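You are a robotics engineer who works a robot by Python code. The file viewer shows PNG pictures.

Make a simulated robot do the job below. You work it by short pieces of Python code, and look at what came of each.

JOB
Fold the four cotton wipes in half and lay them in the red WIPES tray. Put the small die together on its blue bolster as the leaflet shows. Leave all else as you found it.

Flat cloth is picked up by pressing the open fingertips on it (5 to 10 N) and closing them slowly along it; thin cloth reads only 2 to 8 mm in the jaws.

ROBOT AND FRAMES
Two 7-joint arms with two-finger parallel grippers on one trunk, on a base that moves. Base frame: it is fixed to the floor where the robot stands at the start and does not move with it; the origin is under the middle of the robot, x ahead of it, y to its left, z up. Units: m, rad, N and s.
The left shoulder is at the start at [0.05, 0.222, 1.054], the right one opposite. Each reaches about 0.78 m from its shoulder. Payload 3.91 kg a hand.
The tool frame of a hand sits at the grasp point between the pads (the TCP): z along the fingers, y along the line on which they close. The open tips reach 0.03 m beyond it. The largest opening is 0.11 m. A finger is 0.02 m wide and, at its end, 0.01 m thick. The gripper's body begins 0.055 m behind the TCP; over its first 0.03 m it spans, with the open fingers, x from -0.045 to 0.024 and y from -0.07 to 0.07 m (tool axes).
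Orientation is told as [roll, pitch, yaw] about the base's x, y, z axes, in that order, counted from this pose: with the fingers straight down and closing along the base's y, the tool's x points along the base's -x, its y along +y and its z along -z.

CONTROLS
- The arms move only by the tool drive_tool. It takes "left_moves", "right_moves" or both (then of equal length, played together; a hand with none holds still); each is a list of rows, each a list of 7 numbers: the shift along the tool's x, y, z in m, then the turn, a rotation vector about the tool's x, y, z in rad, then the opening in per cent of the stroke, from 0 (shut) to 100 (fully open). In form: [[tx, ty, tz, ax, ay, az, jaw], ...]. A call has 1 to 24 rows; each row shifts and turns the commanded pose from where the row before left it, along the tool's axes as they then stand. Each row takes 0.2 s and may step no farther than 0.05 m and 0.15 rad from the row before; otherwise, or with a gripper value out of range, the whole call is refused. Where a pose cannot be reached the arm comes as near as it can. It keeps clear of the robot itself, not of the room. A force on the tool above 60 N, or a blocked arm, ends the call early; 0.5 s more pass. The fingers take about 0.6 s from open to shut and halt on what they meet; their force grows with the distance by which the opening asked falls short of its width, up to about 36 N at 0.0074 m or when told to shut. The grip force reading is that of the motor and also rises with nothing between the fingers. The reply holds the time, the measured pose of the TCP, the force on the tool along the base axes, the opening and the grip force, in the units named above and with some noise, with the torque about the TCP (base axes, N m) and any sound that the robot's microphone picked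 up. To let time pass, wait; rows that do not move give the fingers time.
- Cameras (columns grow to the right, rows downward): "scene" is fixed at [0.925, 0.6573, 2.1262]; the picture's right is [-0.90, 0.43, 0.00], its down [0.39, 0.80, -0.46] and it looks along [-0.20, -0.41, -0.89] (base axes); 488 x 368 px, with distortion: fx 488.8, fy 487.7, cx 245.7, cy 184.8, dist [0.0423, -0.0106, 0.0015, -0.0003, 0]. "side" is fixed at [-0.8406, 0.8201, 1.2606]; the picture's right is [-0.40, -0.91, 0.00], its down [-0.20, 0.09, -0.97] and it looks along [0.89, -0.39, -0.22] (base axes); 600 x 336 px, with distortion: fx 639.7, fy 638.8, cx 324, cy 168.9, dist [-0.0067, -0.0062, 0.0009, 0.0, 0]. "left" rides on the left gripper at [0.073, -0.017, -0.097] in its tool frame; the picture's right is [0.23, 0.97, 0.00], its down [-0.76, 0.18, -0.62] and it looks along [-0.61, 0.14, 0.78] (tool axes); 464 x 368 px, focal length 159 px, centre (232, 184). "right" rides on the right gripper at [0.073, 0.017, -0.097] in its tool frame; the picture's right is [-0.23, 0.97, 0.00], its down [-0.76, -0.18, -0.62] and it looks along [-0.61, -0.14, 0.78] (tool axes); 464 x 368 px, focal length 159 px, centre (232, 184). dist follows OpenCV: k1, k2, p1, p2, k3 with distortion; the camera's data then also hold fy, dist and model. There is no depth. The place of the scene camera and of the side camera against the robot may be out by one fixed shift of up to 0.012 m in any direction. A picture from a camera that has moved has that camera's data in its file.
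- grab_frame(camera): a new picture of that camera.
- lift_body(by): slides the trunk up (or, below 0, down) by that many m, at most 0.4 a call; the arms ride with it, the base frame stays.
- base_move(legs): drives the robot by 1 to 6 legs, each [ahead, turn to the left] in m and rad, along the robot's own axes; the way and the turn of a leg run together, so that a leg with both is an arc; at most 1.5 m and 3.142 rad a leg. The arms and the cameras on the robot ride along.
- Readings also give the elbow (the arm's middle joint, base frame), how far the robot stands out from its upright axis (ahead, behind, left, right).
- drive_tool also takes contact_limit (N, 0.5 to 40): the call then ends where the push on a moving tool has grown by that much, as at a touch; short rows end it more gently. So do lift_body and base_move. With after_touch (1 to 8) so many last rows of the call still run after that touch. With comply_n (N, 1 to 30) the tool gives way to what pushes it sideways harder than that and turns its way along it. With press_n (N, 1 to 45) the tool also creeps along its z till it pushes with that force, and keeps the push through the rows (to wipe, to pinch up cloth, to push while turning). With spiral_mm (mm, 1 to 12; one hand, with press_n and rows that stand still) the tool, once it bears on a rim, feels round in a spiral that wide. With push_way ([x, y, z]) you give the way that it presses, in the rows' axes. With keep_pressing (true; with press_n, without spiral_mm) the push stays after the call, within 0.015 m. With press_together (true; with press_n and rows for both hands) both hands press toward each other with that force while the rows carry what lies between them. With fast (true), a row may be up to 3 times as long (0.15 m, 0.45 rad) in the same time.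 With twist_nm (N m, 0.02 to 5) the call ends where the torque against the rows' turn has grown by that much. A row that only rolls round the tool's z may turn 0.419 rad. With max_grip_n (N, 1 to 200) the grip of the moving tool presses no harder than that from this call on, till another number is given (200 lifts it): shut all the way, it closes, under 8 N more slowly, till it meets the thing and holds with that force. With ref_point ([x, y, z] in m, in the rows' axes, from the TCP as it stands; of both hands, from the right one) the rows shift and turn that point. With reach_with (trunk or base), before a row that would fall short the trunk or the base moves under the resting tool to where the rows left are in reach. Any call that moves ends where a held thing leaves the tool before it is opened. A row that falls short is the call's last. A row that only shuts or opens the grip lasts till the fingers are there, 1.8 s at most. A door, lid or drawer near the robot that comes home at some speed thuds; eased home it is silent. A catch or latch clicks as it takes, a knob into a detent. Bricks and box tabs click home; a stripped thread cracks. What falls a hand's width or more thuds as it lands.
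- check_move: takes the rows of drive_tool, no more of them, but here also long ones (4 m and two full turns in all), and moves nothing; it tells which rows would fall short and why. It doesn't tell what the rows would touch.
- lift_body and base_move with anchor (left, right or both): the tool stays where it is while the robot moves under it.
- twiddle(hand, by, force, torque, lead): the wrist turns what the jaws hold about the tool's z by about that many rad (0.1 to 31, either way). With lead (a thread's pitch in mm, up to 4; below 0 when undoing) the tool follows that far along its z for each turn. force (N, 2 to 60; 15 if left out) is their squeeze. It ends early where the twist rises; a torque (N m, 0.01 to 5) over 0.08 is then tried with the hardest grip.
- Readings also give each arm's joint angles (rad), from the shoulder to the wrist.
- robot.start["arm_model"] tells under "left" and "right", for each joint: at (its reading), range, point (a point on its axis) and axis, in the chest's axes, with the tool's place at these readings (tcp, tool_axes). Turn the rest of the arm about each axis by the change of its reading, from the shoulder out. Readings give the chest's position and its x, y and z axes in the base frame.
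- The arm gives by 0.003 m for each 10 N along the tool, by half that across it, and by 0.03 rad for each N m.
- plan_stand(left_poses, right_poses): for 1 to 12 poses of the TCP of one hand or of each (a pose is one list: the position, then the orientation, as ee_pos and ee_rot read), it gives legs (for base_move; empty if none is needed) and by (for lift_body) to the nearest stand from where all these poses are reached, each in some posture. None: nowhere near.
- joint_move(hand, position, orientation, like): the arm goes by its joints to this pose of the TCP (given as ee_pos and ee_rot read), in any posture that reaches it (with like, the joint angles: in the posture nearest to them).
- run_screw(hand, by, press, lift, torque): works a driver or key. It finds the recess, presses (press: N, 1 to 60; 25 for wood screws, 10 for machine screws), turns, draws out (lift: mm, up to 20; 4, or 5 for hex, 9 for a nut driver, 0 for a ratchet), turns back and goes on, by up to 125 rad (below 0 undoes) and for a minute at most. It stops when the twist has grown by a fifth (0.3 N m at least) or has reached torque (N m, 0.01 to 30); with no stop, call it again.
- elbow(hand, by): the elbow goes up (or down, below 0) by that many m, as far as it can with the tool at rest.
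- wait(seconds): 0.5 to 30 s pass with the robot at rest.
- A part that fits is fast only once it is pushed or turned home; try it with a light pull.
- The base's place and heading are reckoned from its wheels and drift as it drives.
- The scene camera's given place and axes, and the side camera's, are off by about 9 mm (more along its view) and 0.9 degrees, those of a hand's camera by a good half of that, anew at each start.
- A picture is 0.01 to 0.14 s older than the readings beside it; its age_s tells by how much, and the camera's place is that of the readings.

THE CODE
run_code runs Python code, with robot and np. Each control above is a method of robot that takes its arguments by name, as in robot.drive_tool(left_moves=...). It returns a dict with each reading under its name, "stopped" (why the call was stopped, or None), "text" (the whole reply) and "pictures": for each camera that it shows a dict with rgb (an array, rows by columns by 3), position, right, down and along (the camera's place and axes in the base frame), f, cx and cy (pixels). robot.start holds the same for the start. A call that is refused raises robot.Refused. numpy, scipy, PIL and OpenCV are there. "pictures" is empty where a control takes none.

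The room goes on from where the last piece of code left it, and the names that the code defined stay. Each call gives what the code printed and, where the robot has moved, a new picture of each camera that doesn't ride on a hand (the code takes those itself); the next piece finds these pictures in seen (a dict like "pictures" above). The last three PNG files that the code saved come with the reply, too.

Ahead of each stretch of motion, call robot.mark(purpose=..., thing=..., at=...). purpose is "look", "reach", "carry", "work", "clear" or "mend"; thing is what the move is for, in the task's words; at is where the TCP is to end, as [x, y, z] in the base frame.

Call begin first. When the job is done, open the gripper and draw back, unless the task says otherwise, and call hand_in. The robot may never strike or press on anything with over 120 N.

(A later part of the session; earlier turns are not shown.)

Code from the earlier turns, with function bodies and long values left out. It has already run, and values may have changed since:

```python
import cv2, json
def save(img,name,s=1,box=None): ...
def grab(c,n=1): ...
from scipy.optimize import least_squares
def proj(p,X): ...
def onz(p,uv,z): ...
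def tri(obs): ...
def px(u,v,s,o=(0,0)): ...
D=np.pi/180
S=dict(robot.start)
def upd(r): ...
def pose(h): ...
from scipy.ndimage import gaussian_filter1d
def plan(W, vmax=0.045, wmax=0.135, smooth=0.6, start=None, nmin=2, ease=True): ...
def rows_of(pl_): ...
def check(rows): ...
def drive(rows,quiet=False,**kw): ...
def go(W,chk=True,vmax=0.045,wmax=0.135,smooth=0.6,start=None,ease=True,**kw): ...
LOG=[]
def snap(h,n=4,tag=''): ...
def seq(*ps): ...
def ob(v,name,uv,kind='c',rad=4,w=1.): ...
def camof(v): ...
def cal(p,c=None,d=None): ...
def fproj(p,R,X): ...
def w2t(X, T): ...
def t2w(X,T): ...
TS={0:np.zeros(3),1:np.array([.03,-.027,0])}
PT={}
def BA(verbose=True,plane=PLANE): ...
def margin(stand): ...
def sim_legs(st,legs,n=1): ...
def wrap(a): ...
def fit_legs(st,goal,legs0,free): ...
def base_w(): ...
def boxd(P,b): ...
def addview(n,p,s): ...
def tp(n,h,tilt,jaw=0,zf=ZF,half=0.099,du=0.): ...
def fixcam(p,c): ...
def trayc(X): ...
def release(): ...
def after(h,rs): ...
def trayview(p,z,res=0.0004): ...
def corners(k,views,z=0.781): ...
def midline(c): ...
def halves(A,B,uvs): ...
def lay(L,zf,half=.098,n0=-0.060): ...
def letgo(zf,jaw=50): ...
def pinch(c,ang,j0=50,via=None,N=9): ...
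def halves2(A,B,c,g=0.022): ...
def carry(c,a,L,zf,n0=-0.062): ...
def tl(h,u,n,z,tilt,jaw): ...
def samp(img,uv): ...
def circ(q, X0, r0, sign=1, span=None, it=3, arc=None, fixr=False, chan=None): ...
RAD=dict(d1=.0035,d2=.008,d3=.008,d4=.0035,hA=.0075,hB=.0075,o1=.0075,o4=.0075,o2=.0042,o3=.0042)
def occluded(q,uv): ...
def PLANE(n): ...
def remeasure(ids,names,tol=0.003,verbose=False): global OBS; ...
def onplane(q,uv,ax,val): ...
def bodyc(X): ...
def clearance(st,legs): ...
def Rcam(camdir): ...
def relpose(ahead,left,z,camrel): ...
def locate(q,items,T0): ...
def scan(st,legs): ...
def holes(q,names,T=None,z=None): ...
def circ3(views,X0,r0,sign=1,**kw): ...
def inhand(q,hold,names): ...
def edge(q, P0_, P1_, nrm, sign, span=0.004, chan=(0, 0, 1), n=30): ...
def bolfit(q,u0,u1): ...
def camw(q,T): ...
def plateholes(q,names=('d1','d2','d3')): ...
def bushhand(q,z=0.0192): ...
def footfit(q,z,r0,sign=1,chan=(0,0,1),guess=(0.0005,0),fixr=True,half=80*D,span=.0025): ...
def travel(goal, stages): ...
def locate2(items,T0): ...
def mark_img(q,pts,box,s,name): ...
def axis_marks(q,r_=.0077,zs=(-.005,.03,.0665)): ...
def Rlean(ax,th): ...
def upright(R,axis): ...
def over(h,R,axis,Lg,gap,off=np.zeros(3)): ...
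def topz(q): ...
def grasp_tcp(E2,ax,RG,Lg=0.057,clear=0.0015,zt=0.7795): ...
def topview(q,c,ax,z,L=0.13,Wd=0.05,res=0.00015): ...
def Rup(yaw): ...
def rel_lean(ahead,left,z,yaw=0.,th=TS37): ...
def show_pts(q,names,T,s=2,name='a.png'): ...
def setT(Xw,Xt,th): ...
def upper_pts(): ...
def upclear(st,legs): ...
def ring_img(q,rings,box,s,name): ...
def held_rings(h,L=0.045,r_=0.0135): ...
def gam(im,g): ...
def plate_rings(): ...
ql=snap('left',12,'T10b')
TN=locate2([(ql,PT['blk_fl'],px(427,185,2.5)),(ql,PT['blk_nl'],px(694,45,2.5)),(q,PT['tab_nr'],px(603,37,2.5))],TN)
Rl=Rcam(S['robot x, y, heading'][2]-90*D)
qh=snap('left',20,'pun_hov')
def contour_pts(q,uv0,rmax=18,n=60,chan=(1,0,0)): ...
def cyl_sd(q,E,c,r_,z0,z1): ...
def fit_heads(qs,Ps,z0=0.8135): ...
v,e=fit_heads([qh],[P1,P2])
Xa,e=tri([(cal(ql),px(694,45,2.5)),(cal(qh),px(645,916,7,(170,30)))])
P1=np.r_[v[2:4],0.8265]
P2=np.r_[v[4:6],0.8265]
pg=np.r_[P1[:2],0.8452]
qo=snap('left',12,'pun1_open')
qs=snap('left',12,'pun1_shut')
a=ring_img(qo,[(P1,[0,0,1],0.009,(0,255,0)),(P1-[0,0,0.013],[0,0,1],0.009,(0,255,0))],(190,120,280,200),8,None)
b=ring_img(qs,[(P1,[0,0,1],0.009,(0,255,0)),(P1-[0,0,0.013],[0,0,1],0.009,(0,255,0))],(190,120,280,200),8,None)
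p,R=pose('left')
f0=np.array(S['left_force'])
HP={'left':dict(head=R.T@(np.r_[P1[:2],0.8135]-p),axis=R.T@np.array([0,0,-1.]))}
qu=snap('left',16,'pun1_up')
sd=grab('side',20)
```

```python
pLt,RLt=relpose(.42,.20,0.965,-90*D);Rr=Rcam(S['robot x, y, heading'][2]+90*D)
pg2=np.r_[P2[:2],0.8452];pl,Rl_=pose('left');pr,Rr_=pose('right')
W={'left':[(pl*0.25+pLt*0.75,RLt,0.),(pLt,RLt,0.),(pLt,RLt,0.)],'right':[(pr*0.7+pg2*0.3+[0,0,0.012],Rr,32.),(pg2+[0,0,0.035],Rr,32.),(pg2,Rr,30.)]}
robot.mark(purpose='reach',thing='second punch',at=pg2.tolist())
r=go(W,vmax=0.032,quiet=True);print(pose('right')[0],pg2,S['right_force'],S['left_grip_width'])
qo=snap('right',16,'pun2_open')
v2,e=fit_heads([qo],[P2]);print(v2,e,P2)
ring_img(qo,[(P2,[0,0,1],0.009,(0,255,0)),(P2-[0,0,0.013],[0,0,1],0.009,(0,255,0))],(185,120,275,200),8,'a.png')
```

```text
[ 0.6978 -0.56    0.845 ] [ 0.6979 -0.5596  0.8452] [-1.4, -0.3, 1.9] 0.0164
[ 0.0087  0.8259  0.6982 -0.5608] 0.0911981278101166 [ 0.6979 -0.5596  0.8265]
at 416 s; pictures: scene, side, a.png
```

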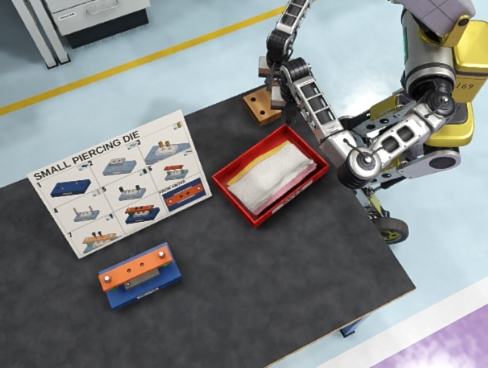

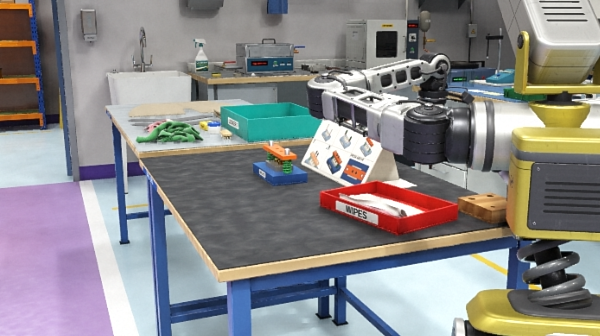

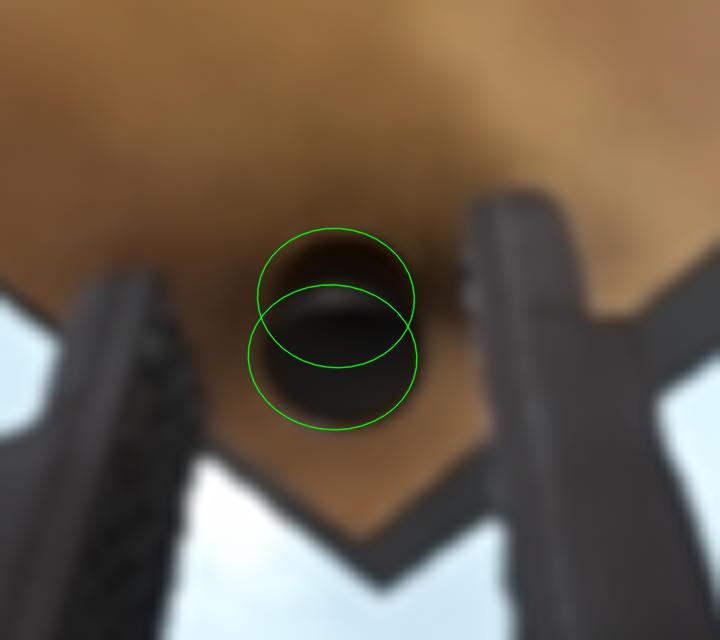

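```python
r=drive({'right':[[0,0,0,0,0,0,0.]]*2},max_grip_n=200,quiet=True);print(pose('right')[0],S['right_force'],S['right_grip_width'],S['right_grip_force'])
qs=snap('right',12,'pun2_shut')
p,R=pose('right');HP['right']=dict(head=R.T@(np.r_[v2[2:4],0.8135]-p),axis=R.T@np.array([0,0,-1.]));print(HP)
pRt,RRt=relpose(.42,-.17,0.965,90*D)
robot.mark(purpose='carry',thing='the two punches to the orange plate',at=w2t([1.036,0.173,0.90],TN).tolist())
assert S['right_grip_force']>30 and S['right_grip_width']>0.014
r=go({'right':[(p+[0,0,0.045],Rr,0.)]},vmax=0.017,quiet=True)
qu2=snap('right',12,'pun2_up')
r=go({'right':[(p*0.8+pRt*0.2+[0,0,0.05],RRt,0.),(pRt,RRt,0.)]},vmax=0.04,quiet=True)
print(S['right_grip_width'],S['right_grip_force'],S['left_grip_width'],S['left_grip_force'])
q=snap('right',12,'pun2_air');ql=snap('left',12,'pun1_air')
save(np.hstack([x['rgb'][110:200,190:270] for x in (qs,qu2,q,ql)]),'a.png',5)
st=base_w();goal=np.array([1.02,0.70,-90*D])
legs=fit_legs(st,goal,[[-.08,121*D],[.48,0],[.72,-90*D],[.36,0],[.42,-90*D]],[(1,0),(3,0),(0,1)]);print(np.round(legs,3),clearance(st,legs),scan(st,legs),upclear(st,legs));print(sim_legs(st,legs))
```

```text
[ 0.6978 -0.5599  0.8449] [-0.8, -0.6, 1.8] 0.0164 35.8
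{'left': {'head': array([ 0.0005, -0.0003,  0.0317]), 'axis': array([0.002, 0.004, 1.   ])}, 'right': {'head': array([-0.0005,  0.0008,  0.0314]), 'axis': array([ 0.   , -0.002,  1.   ])}}
0.0164 36.1 0.0164 36.5
[[-0.08   2.117]
 [ 0.511  0.   ]
 [ 0.72  -1.571]
 [ 0.353  0.   ]
 [ 0.42  -1.571]] {'hip': np.float64(0.19), 'knee': np.float64(0.175), 'low': np.float64(0.184)} (array([0.063, 0.162, 0.103, 0.113, 0.189, 0.194, 0.189, 0.194, 0.189, 0.186, 0.192, 0.206, 0.22 , 0.229, 0.22 , 0.228, 0.265, 0.345, 0.392, 0.221, 0.19 ]), np.float64(0.356)) {'leaflet': np.float64(0.169), 'bench': np.float64(0.849)}
[[-0.0012  0.0307 -0.5458]
 [-0.0586 -0.0016  1.5708]
 [-0.0586  0.509   1.5708]
 [ 0.3997  0.9674  0.    ]
 [ 0.7526  0.9674  0.    ]
 [ 1.02    0.7    -1.5708]]
at 419 s; pictures: scene, side, a.png
```

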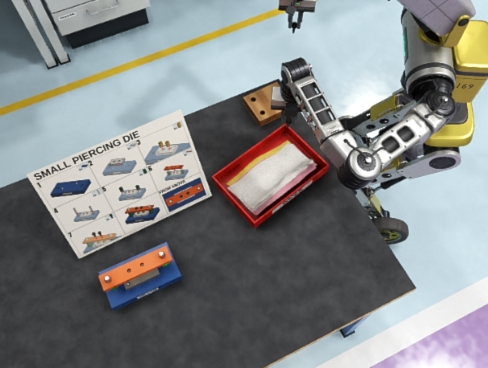

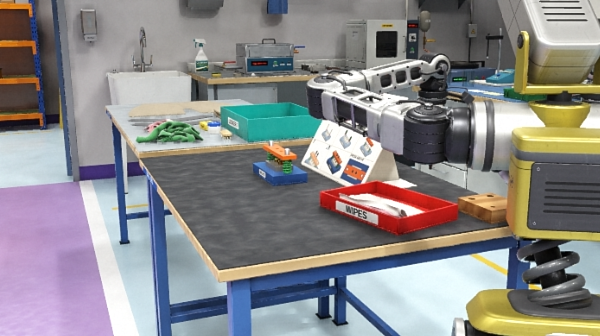

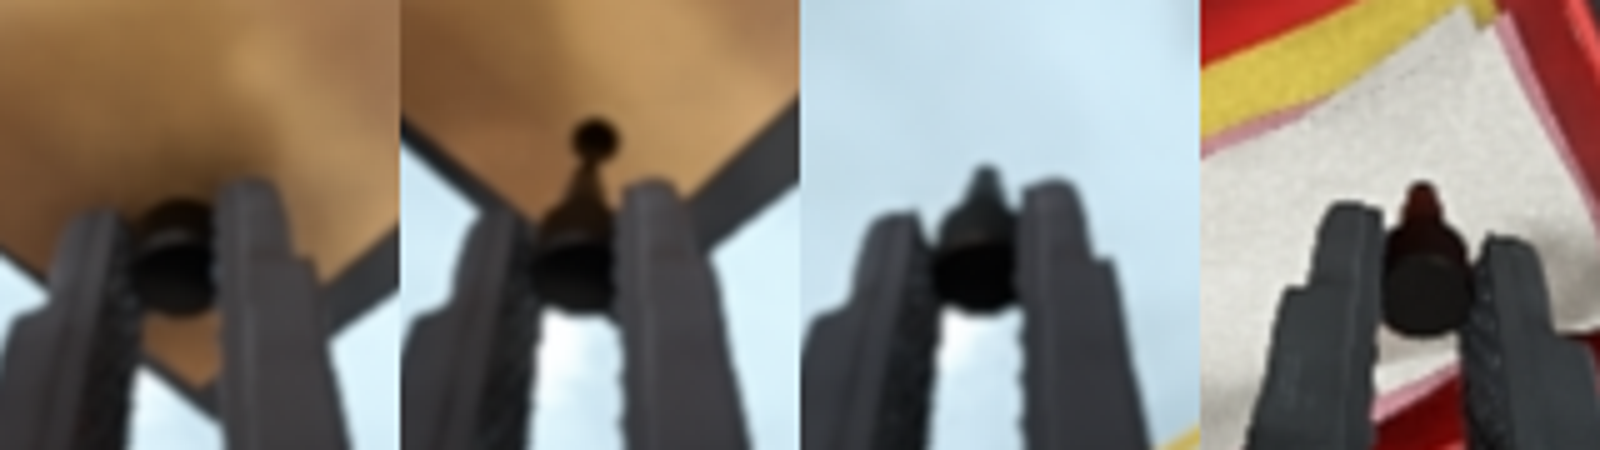

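```python
r=upd(robot.base_move(legs=legs[:3]));print(r['stopped'],base_w(),[l for l in r['text'].split('\n') if 'heard' in l])
print(S['right_grip_width'],S['right_grip_force'],S['left_grip_width'],S['left_grip_force'])
q=snap('right',6,'T11a');ql=snap('left',6,'T11a')
show_pts(q,['tab_nl','bol_nl','bol_fl','tray_nl','tray_fl','topA'],TN,2.5)
```

```text
None [0.4094 0.9313 0.0722] []
0.0164 36.1 0.0164 36.0
at 431 s; pictures: scene, side, a.png
```

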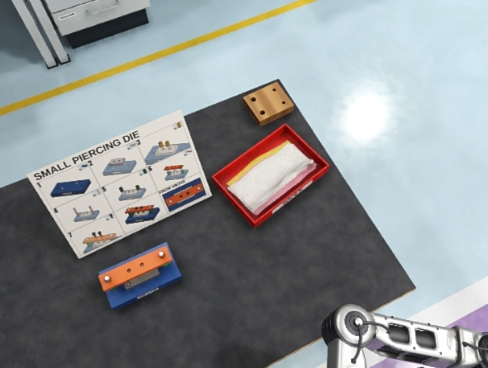

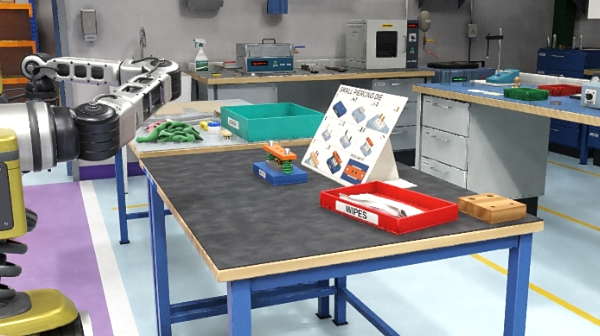

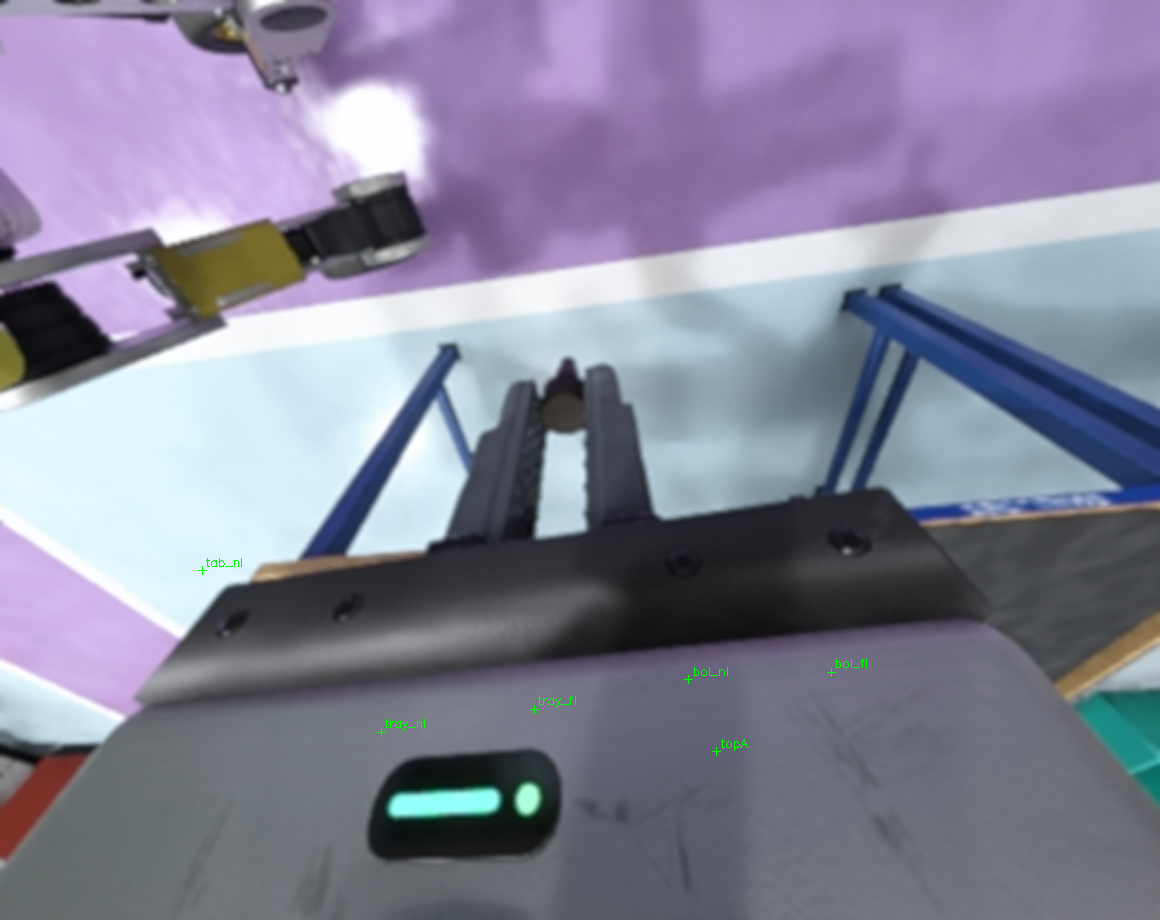

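```python
c=cal(q)
w1=onz(c,px(250,352,2.5),0);w2=onz(c,px(1150,228,2.5),0);th=np.arctan2(*(w2-w1)[[1,0]])
ft=onz(c,px(449,345,2.5),0.003);k=onz(c,px(259,564,2.5),0.75);print(th,t2w(ft,TN),t2w(k,TN))
TN=setT(np.array([0.378,0.525,0.003]),ft,th);print(TN,t2w(k,TN),t2w(onz(c,px(1150,503,2.5),0.7795),TN));st=base_w();print(st)
goal=np.array([1.02,0.69,-90*D])
legs=fit_legs(st,goal,[[.36,0],[.42,-90*D]],[(0,0),(1,0),(1,1)]);print(np.round(legs,3),clearance(st,legs),scan(st,legs)[0].min(),upclear(st,legs))
```

```text
-0.08621777527976013 [0.4219 0.482  0.003 ] [0.3797 0.506  0.75  ]
[ 0.3665 -0.4251 -0.0862] [0.3355 0.5484 0.75  ] [1.3278 0.5585 0.7795]
[0.3592 0.9741 0.0862]
[[ 0.322  0.   ]
 [ 0.519 -1.657]] {'hip': np.float64(0.18), 'knee': np.float64(0.215), 'low': np.float64(0.216)} 0.19 {'leaflet': np.float64(0.162), 'bench': np.float64(1.582)}
at 431 s; pictures: none, as the robot has not moved
```

```python
legs=fit_legs(st,np.array([1.015,0.695,-90*D]),[[.36,0],[.42,-90*D]],[(0,0),(1,0),(1,1)])
r=upd(robot.base_move(legs=legs));print(r['stopped'],base_w(),[l for l in r['text'].split('\n') if 'heard' in l])
print(S['right_grip_width'],S['right_grip_force'],S['left_grip_width'],S['left_grip_force'])
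q=snap('right',12,'T11b');ql=snap('left',12,'T11b')
names=['topA','topB','bol_fl','bol_fr','bol_nl','bol_nr','leaf_bl','leaf_br']
show_pts(ql,names,TN,2.5);show_pts(q,names,TN,2.5,'b.png')
```

```text
None [ 1.0108  0.6843 -1.5358] []
0.0164 35.3 0.0164 35.6
at 437 s; pictures: scene, side, a.png, b.png
```

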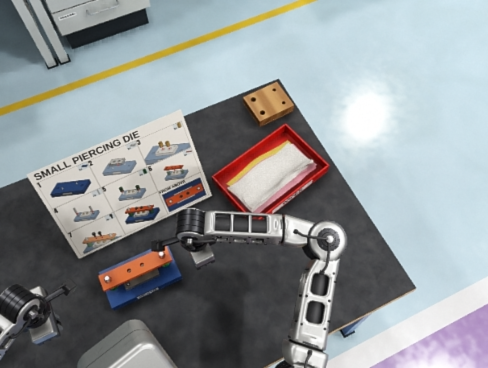

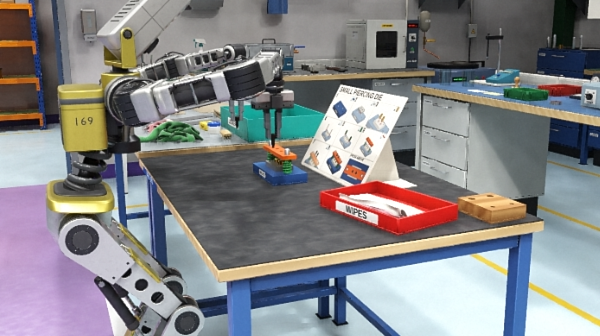

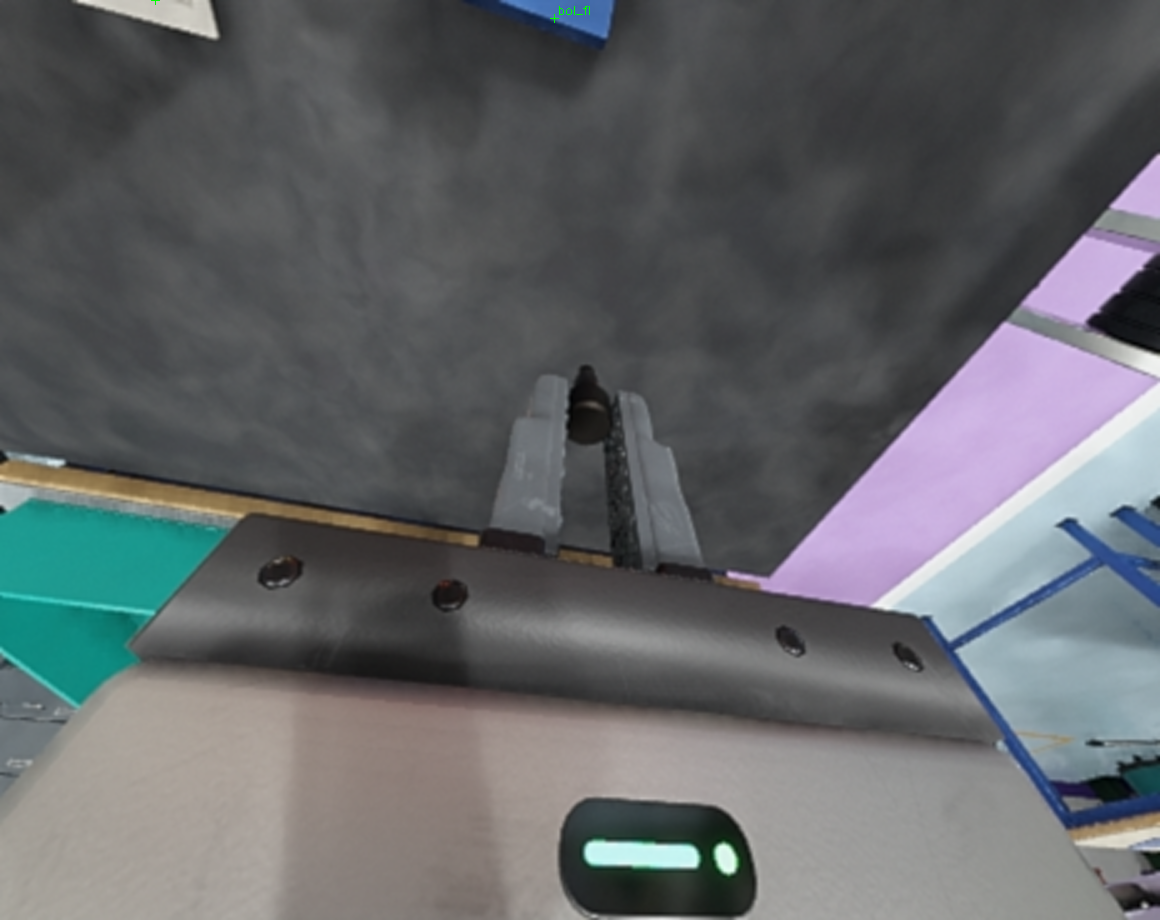

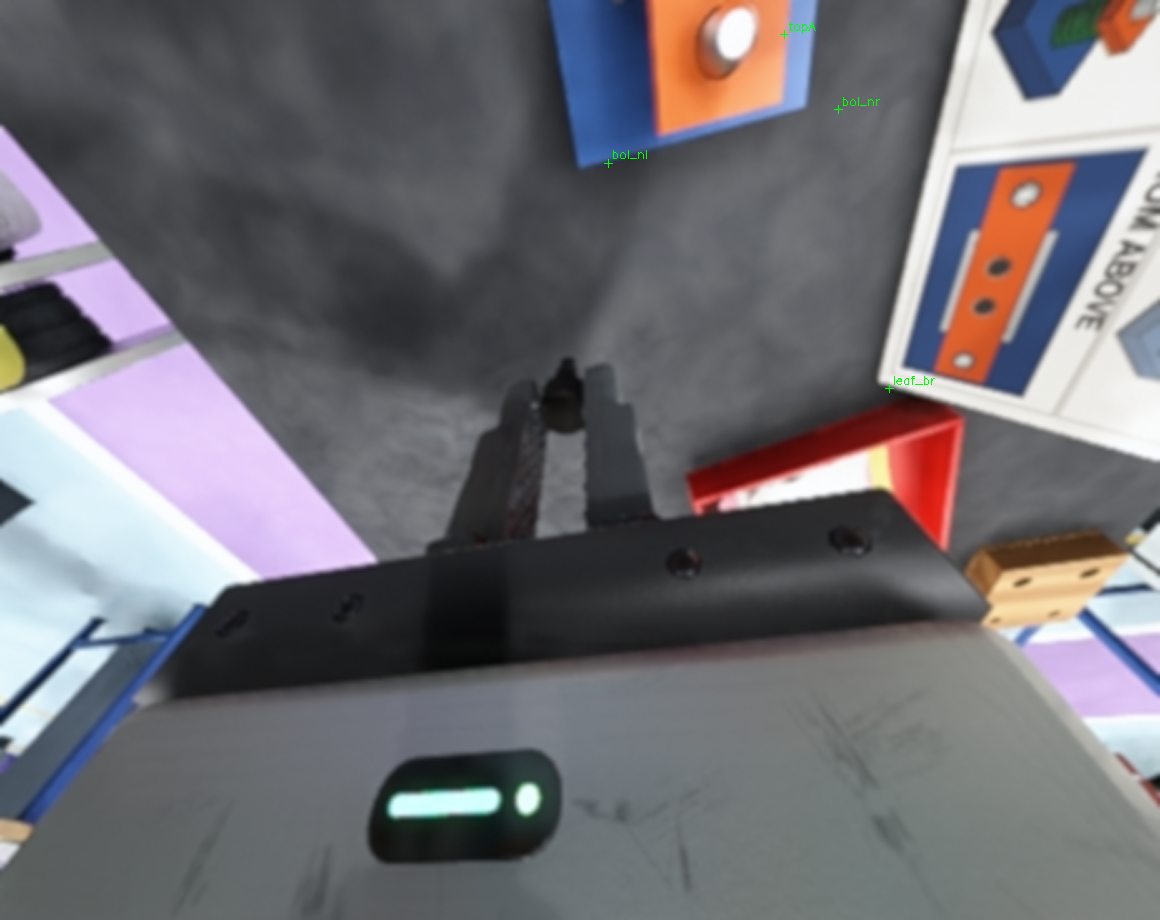

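```python
TN=locate2([(q,PT['bol_nl'],px(581,169,2.5)),(q,PT['bol_nr'],px(806,105,2.5)),(q,PT['topA'],px(736,33,2.5)),(ql,PT['bol_fl'],px(607,38,2.5))],TN);print(base_w())
uD=(PT['topB']-PT['topA'])/np.linalg.norm(PT['topB']-PT['topA']);cD=(PT['topA']+PT['topB'])/2
PT['kA']=np.r_[(cD-0.018*uD)[:2],0.867];PT['kB']=np.r_[(cD+0.018*uD)[:2],0.867];RAD['kA']=RAD['kB']=0.005
LS=0.026
for h in HP: HP[h]['tip']=HP[h]['head']+HP[h]['axis']*LS
kA=w2t(PT['kA'],TN);Rr=upright(Rcam(TN[2]),HP['right']['axis']);ph=kA+[0,0,0.015]-Rr@HP['right']['tip']
robot.mark(purpose='carry',thing='punch into the orange plate',at=(kA-Rr@HP['right']['head']).tolist())
W={'right':[(ph+[-0.02,0.015,0.018],Rr,0.),(ph,Rr,0.)]}
print(check(rows_of(plan({'right':W['right']+[(ph-[0,0,0.042],Rr,0.)]}))))
r=go(W,vmax=0.035,quiet=True);print(pose('right')[0],ph,S['right_grip_width'])
q=snap('right',20,'punA_in1');oo=holes(q,['kA','kB'])
def punch_rings(h):
    p,R=pose(h);a=R@HP[h]['axis'];hd=p+R@HP[h]['head'];return [(p+R@HP[h]['tip'],a,0.003,(0,255,255)),(hd+a*0.016,a,0.0044,(0,255,255)),(hd,a,0.0088,(0,255,0)),(hd-a*0.0125,a,0.0088,(0,255,0))]
ring_img(q,punch_rings('right')+[(x,[0,0,1],0.005,(255,255,0)) for x in oo.values()],(195,85,265,185),11,'a.png')
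```

```text
T [ 0.3687 -0.4165 -0.0405] res [-0.1 -0.   0.9 -1.  -0.7  0.9 -0.5  0.3]
[ 1.0308  0.6656 -1.5815]
every row is in reach
[ 1.3681 -0.2505  0.9394] [ 1.3679 -0.2507  0.9394] 0.0164
kA [ 1.3678 -0.2527  0.867 ] [ 0.4 -1.2] 5.01 0.16
kB [ 1.4033 -0.2548  0.867 ] [-0.  -1.6] 4.89 0.11
at 439 s; pictures: scene, side, a.png
```

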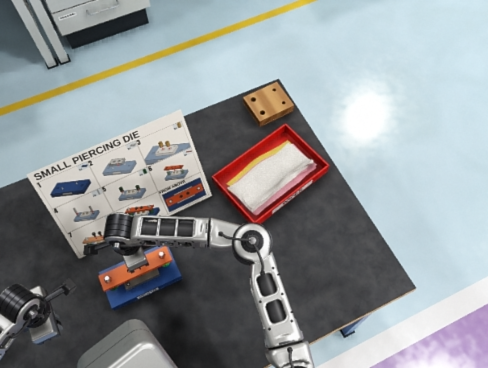

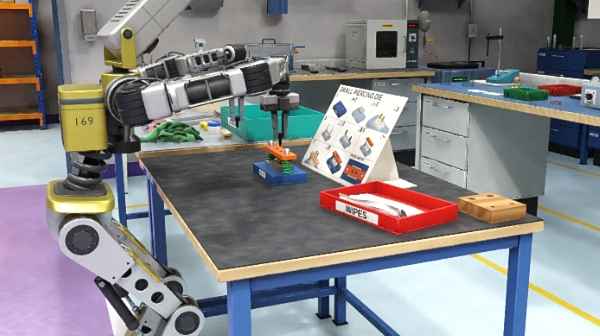

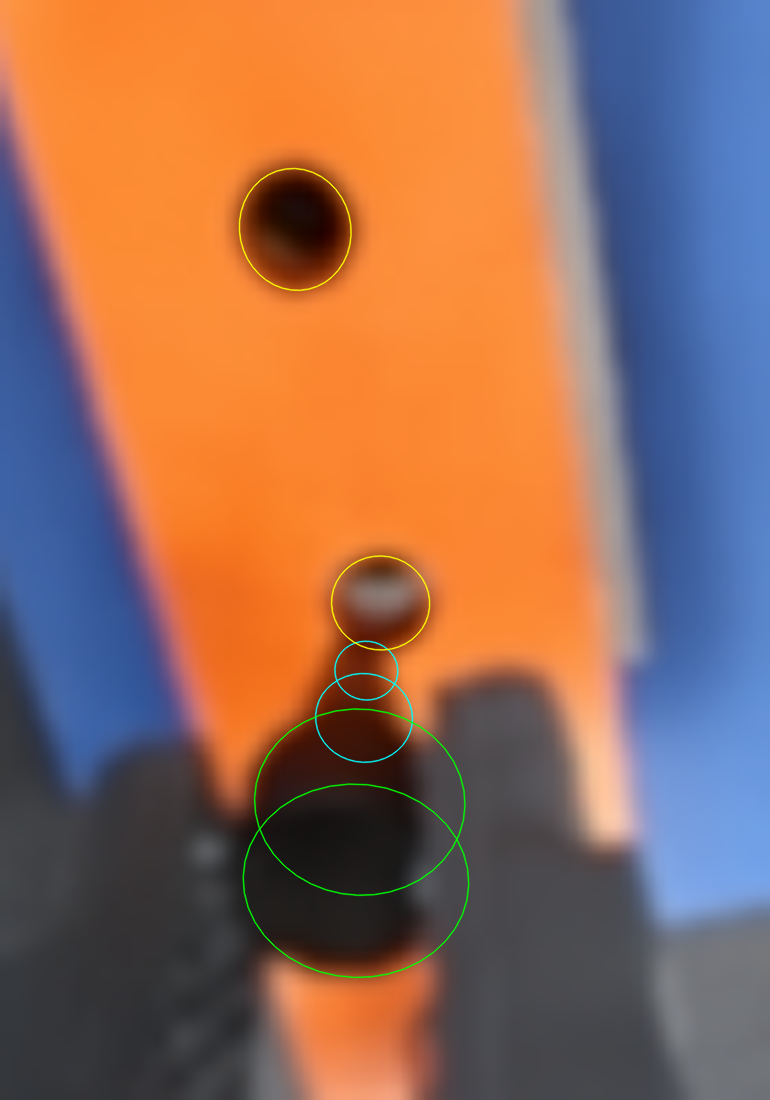

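```python
HP['right']['head'][1]=0.0002;HP['right']['tip'][1]=0.0001
kA=oo['kA'];pt=kA+[0,0,0.002]-Rr@HP['right']['tip']
r=go({'right':[(pt,Rr,0.)]},vmax=0.008,quiet=True);print(pose('right')[0],pt,S['right_force'])
q=snap('right',20,'punA_in2');o2=holes(q,['kB'])
kA2=o2['kB']+(oo['kA']-oo['kB'])
a=ring_img(q,punch_rings('right')+[(kA2,[0,0,1],0.005,(255,255,0))],(205,120,250,180),14,None)
b=cv2.resize(q['rgb'][120:180,205:250],None,fx=14,fy=14,interpolation=cv2.INTER_CUBIC)
save(np.hstack([a,b]),'a.png');print(kA2,pose('right')[0]+pose('right')[1]@HP['right']['tip'])
sd=grab('side',20);save(sd['rgb'],'b.png',20,(262,122,302,167))
```

```text
[ 1.3679 -0.2529  0.9265] [ 1.3683 -0.2525  0.9264] [-0.1, 1.2, 1.0]
kB [ 1.4033 -0.255   0.867 ] [-0.  -1.8] 5.02 0.11
[ 1.3678 -0.2529  0.867 ] [ 1.3675 -0.2531  0.8691]
at 440 s; pictures: scene, side, a.png, b.png
```

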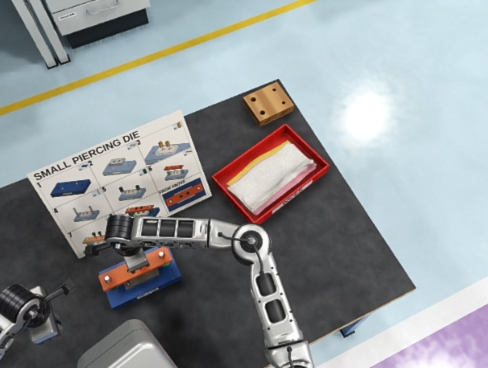

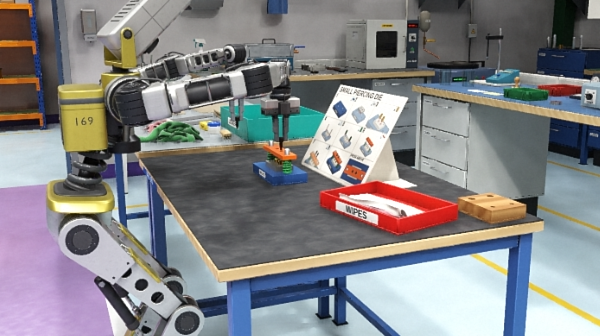

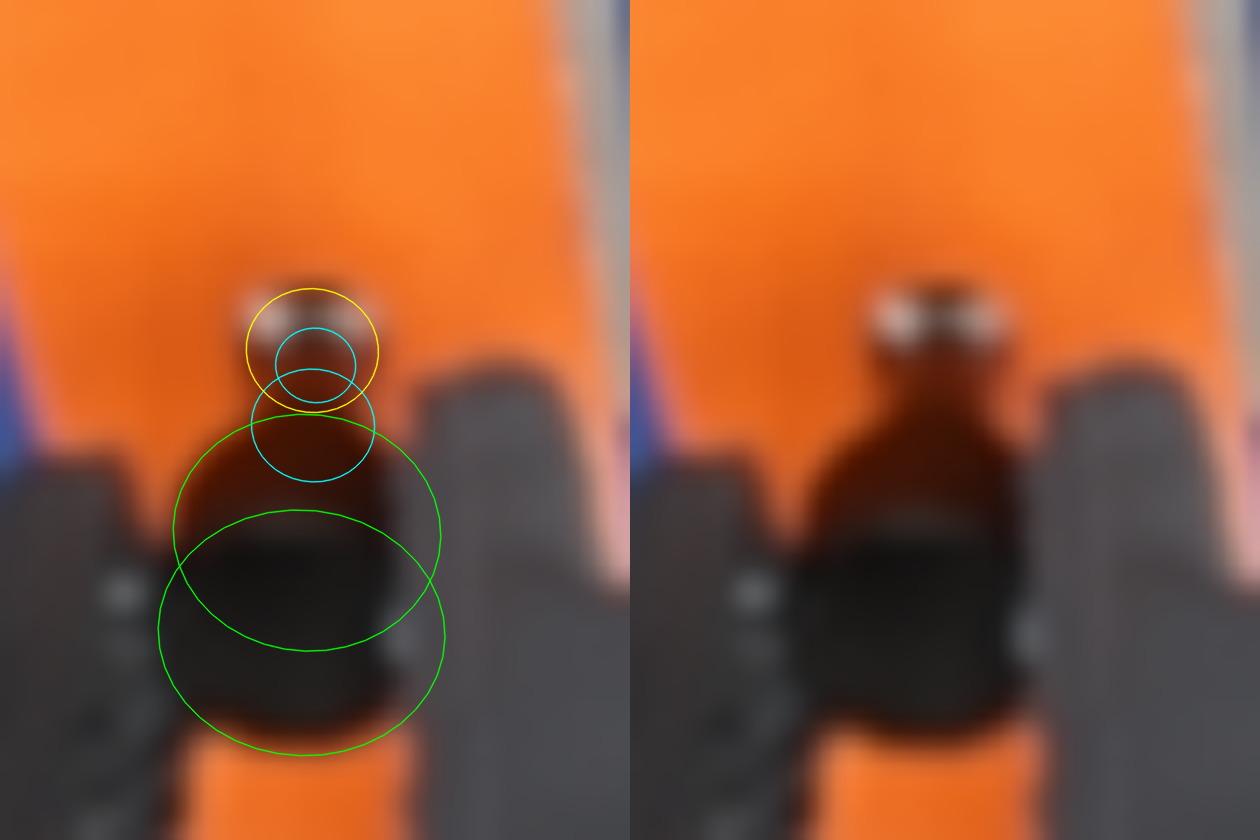

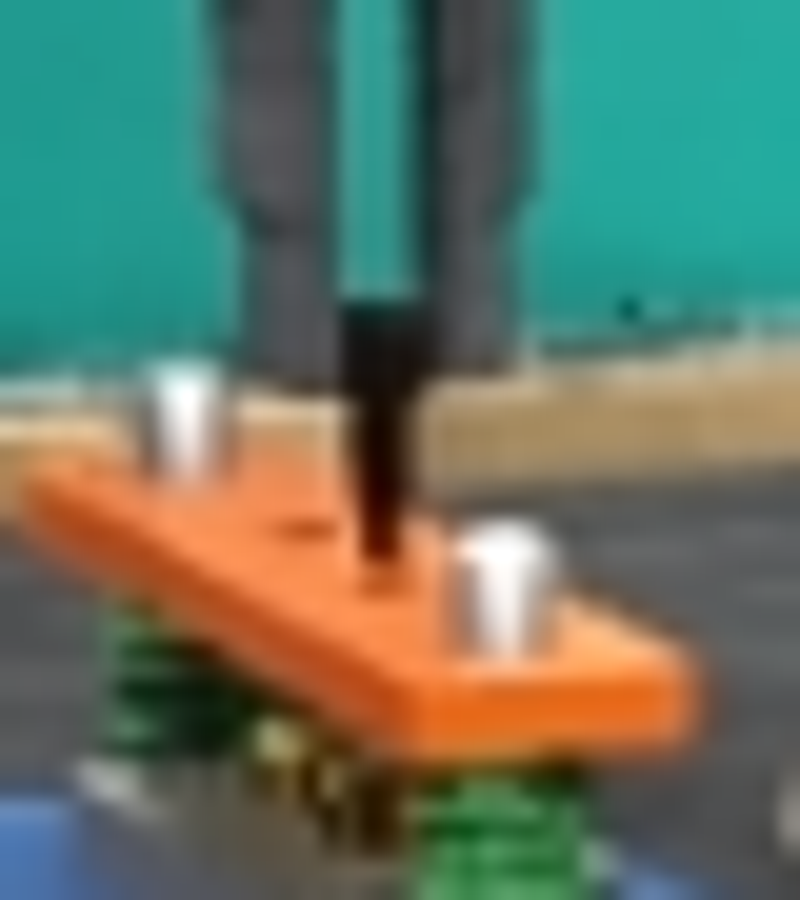

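```python
def punch_rings_at(h,qq):
    p,R=qq['tcp'];a=R@HP[h]['axis'];hd=p+R@HP[h]['head'];return [(p+R@HP[h]['tip'],a,0.003,(0,255,255)),(hd+a*0.016,a,0.0044,(0,255,255)),(hd,a,0.0088,(0,255,0)),(hd-a*0.0125,a,0.0088,(0,255,0))]
qa=[x for x in LOG if x['tag']=='pun2_air'][-1];qb=[x for x in LOG if x['tag']=='pun1_air'][-1];qc=[x for x in LOG if x['tag']=='T11a' and x['hand']=='left'][-1]
a=ring_img(qa,punch_rings_at('right',qa),(210,135,245,180),14,None);b=ring_img(qb,punch_rings_at('left',qb),(218,138,253,183),14,None);c=ring_img(qc,punch_rings_at('left',qc),(218,138,253,183),14,None)
save(np.hstack([a,b,c]),'a.png')
```

```text
at 440 s; pictures: a.png
```

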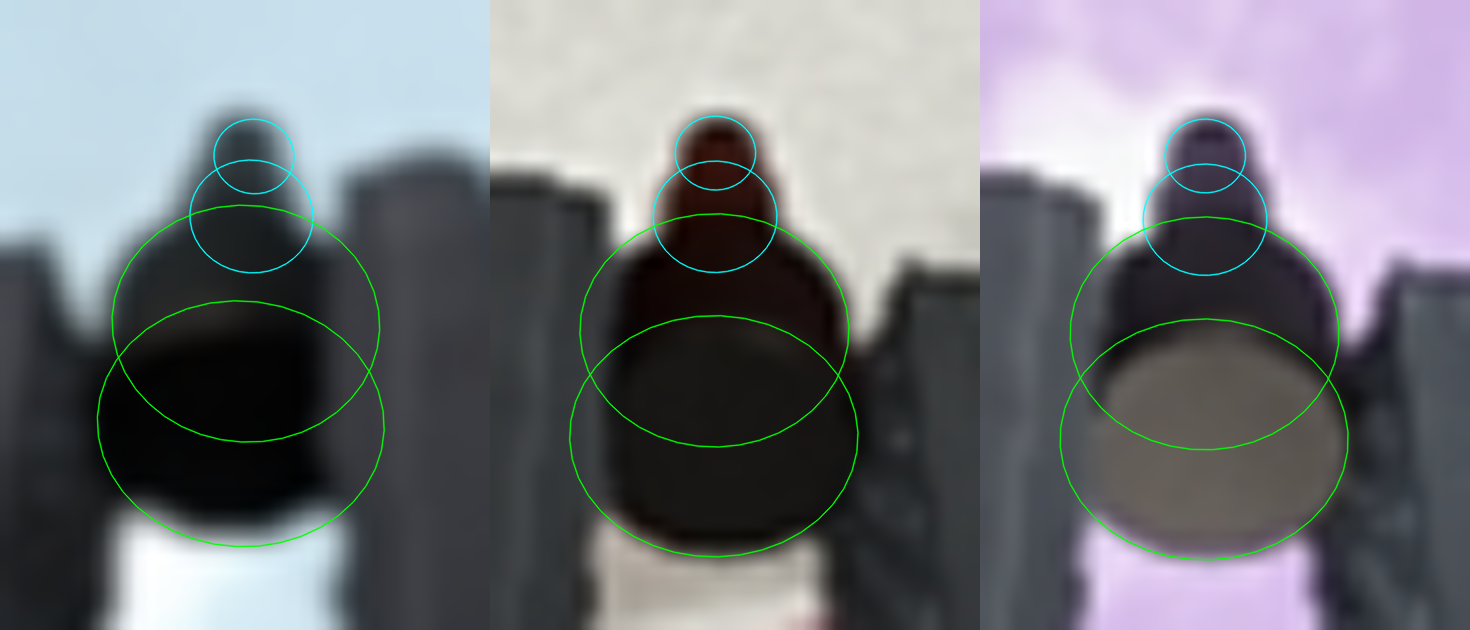

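```python
p,R=pose('right');f1=np.array(S['right_force'])
d=R.T@np.array([0,0,-1.]);c_=R.T@np.array([-0.0003,-0.0001,0])
rows=[list(d*0.003+c_)+[0,0,0,0.]]+[list(d*0.004)+[0,0,0,0.]]*7
r=drive({'right':rows},contact_limit=6,quiet=True)
p1,R1=pose('right');print(p1,(p1-p)*1000,np.array(S['right_force'])-f1,S['right_grip_width'],'head underside z',(p1+R1@HP['right']['head'])[2])
q=snap('right',12,'punA_in3');save(q['rgb'],'a.png',8,(180,70,290,190))
sd=grab('side',20);save(sd['rgb'],'b.png',16,(255,122,310,180))
```

```text
[ 1.3673 -0.2527  0.8979] [ -0.6   0.2 -28.6] [-0.7 -1.4  4.4] 0.0164 head underside z 0.8664985045935036
at 442 s; pictures: scene, side, a.png, b.png
```

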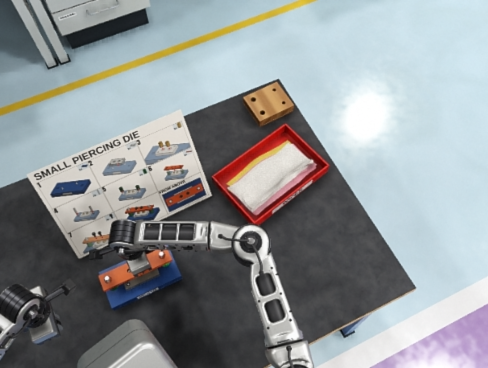

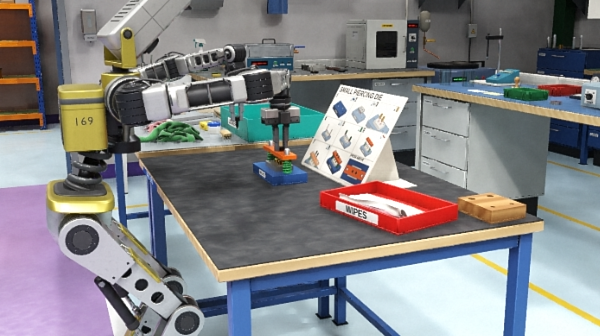

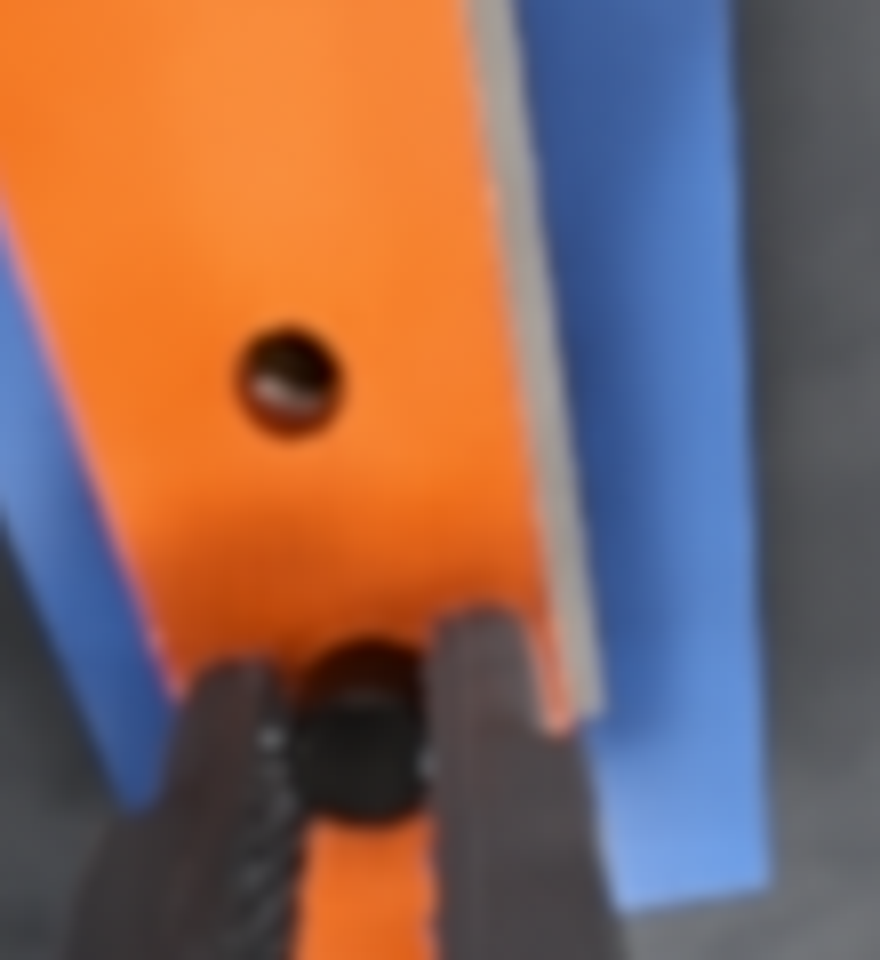

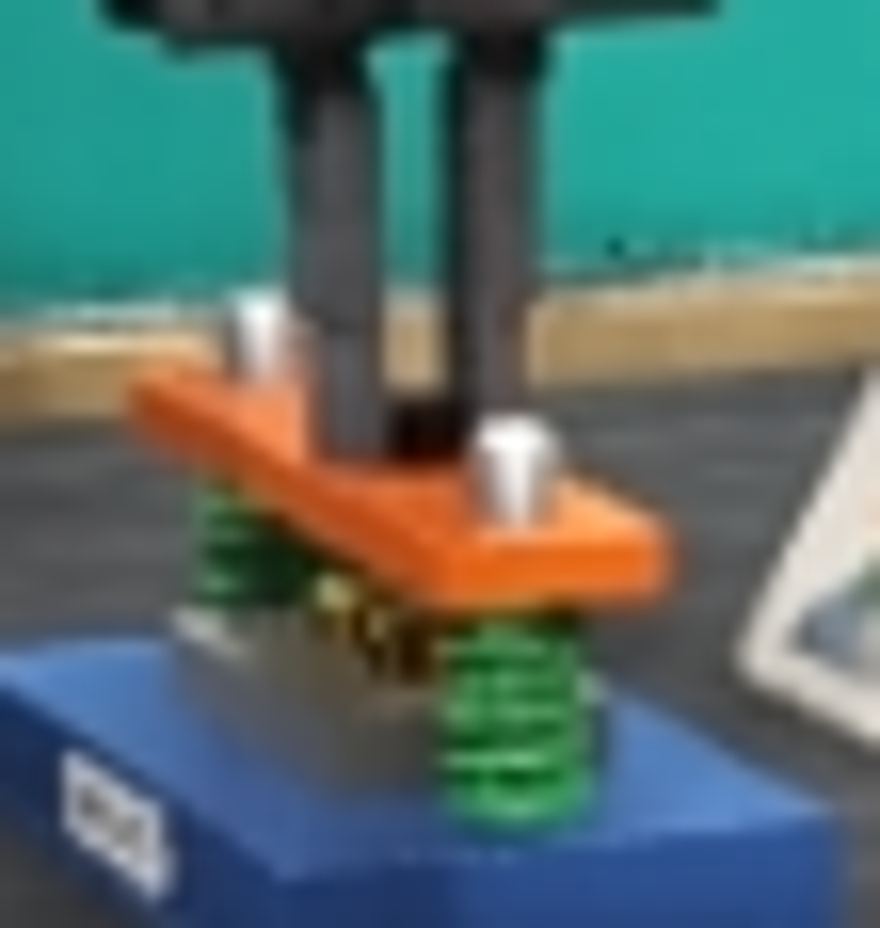

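```python
p,R=pose('right');pl,Rl_=pose('left')
pRt,RRt=relpose(.40,-.23,0.98,90*D)
robot.mark(purpose='clear',thing='punch in the orange plate',at=pRt.tolist())
r=drive({'right':[[0,0,-0.002,0,0,0,30.],[0,0,0,0,0,0,30.],[0,0,-0.018,0,0,0,30.],[0,0,-0.028,0,0,0,30.]]},quiet=True);print(S['right_grip_width'],pose('right')[0])
kB=o2['kB']+[0.0005,0.0005,0];Rl=upright(Rcam(TN[2]-np.pi),HP['left']['axis']);ph=kB+[0,0,0.015]-Rl@HP['left']['tip']
p,R=pose('right')
W={'right':[(p*0.45+pRt*0.55,RRt,40.),(pRt,RRt,45.),(pRt,RRt,45.)],'left':[(pl*0.85+ph*0.15+[0,0,0.004],Rl,0.),(ph+[0.025,0.012,0.018],Rl,0.),(ph,Rl,0.)]}
print(check(rows_of(plan({'right':W['right']+[W['right'][-1]],'left':W['left']+[(ph-[0,0,0.042],Rl,0.)]}))))
robot.mark(purpose='carry',thing='second punch into the orange plate',at=(kB-Rl@HP['left']['head']).tolist())
r=go(W,vmax=0.037,quiet=True);print(pose('left')[0],ph,S['left_grip_width'])
ql=snap('left',20,'punB_in1');ol=holes(ql,['kB']);print(kB)
ring_img(ql,punch_rings('left')+[(x,[0,0,1],0.005,(255,255,0)) for x in ol.values()],(200,85,275,190),10,'a.png')
```

```text
0.0333 [ 1.3672 -0.2524  0.9433]
every row is in reach
[ 1.4042 -0.2544  0.9401] [ 1.4042 -0.2541  0.9397] 0.0164
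kB [ 1.4034 -0.2535  0.867 ] [ 0.1 -0.3] 5.34 0.09
[ 1.4038 -0.2545  0.867 ]
at 445 s; pictures: scene, side, a.png
```

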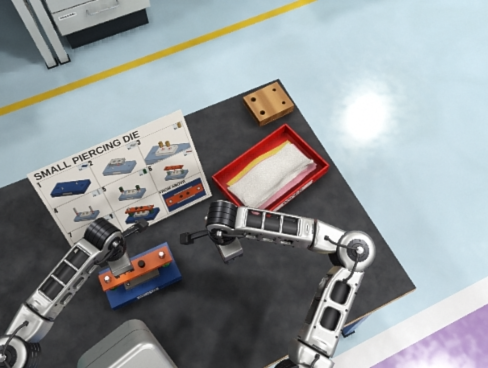

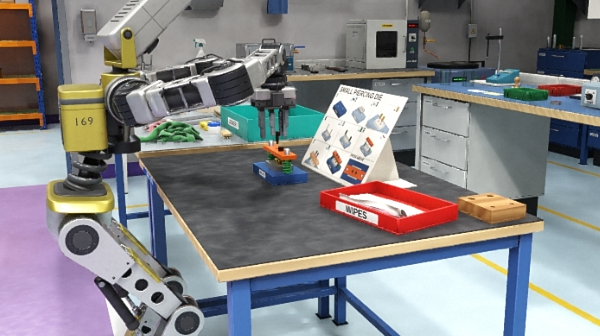

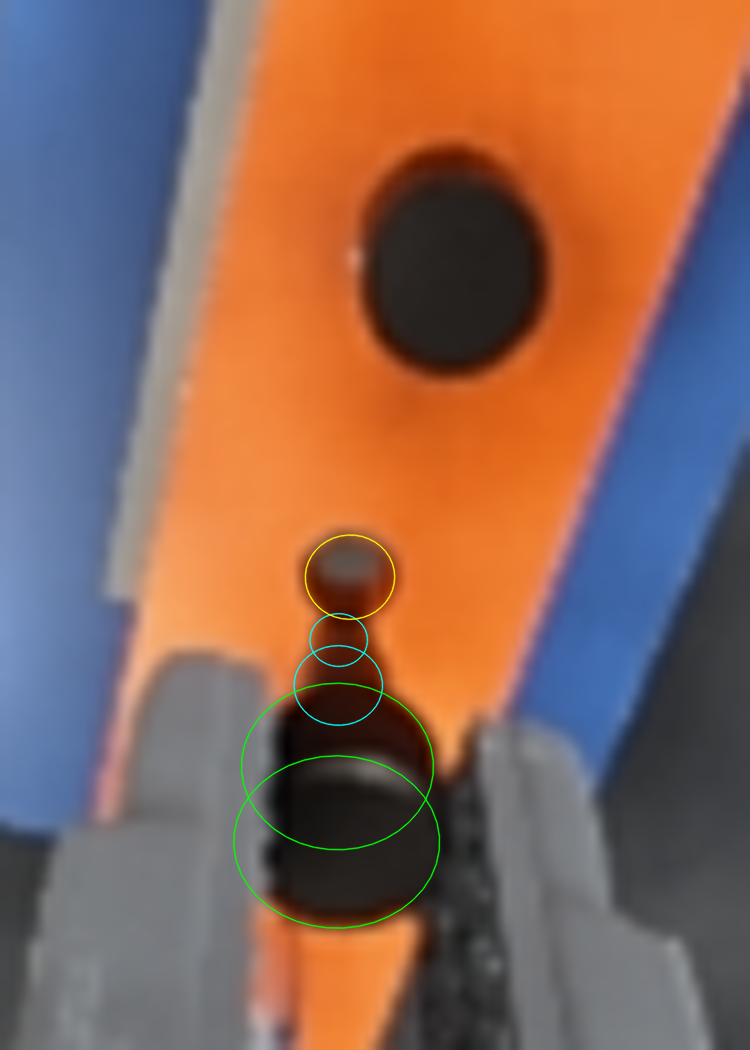

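```python
HP['left']['tip'][1]+=0.0003;HP['left']['head'][1]+=0.0003
kB=ol['kB']+[-0.0001,0,0];pt=kB+[0,0,0.002]-Rl@HP['left']['tip']
r=go({'left':[(pt,Rl,0.)]},vmax=0.008,quiet=True);print(pose('left')[0],pt,S['left_force'])
ql=snap('left',20,'punB_in2')
a=ring_img(ql,punch_rings('left')+[(kB,[0,0,1],0.005,(255,255,0))],(213,125,258,185),14,None)
b=cv2.resize(ql['rgb'][125:185,213:258],None,fx=14,fy=14,interpolation=cv2.INTER_CUBIC)
save(np.hstack([a,b]),'a.png');print(kB,pose('left')[0]+pose('left')[1]@HP['left']['tip'])
```

```text
[ 1.4037 -0.2532  0.9267] [ 1.4037 -0.2535  0.9267] [-0.5, 0.1, -2.6]
[ 1.4033 -0.2535  0.867 ] [ 1.4032 -0.2532  0.869 ]
at 446 s; pictures: scene, side, a.png
```

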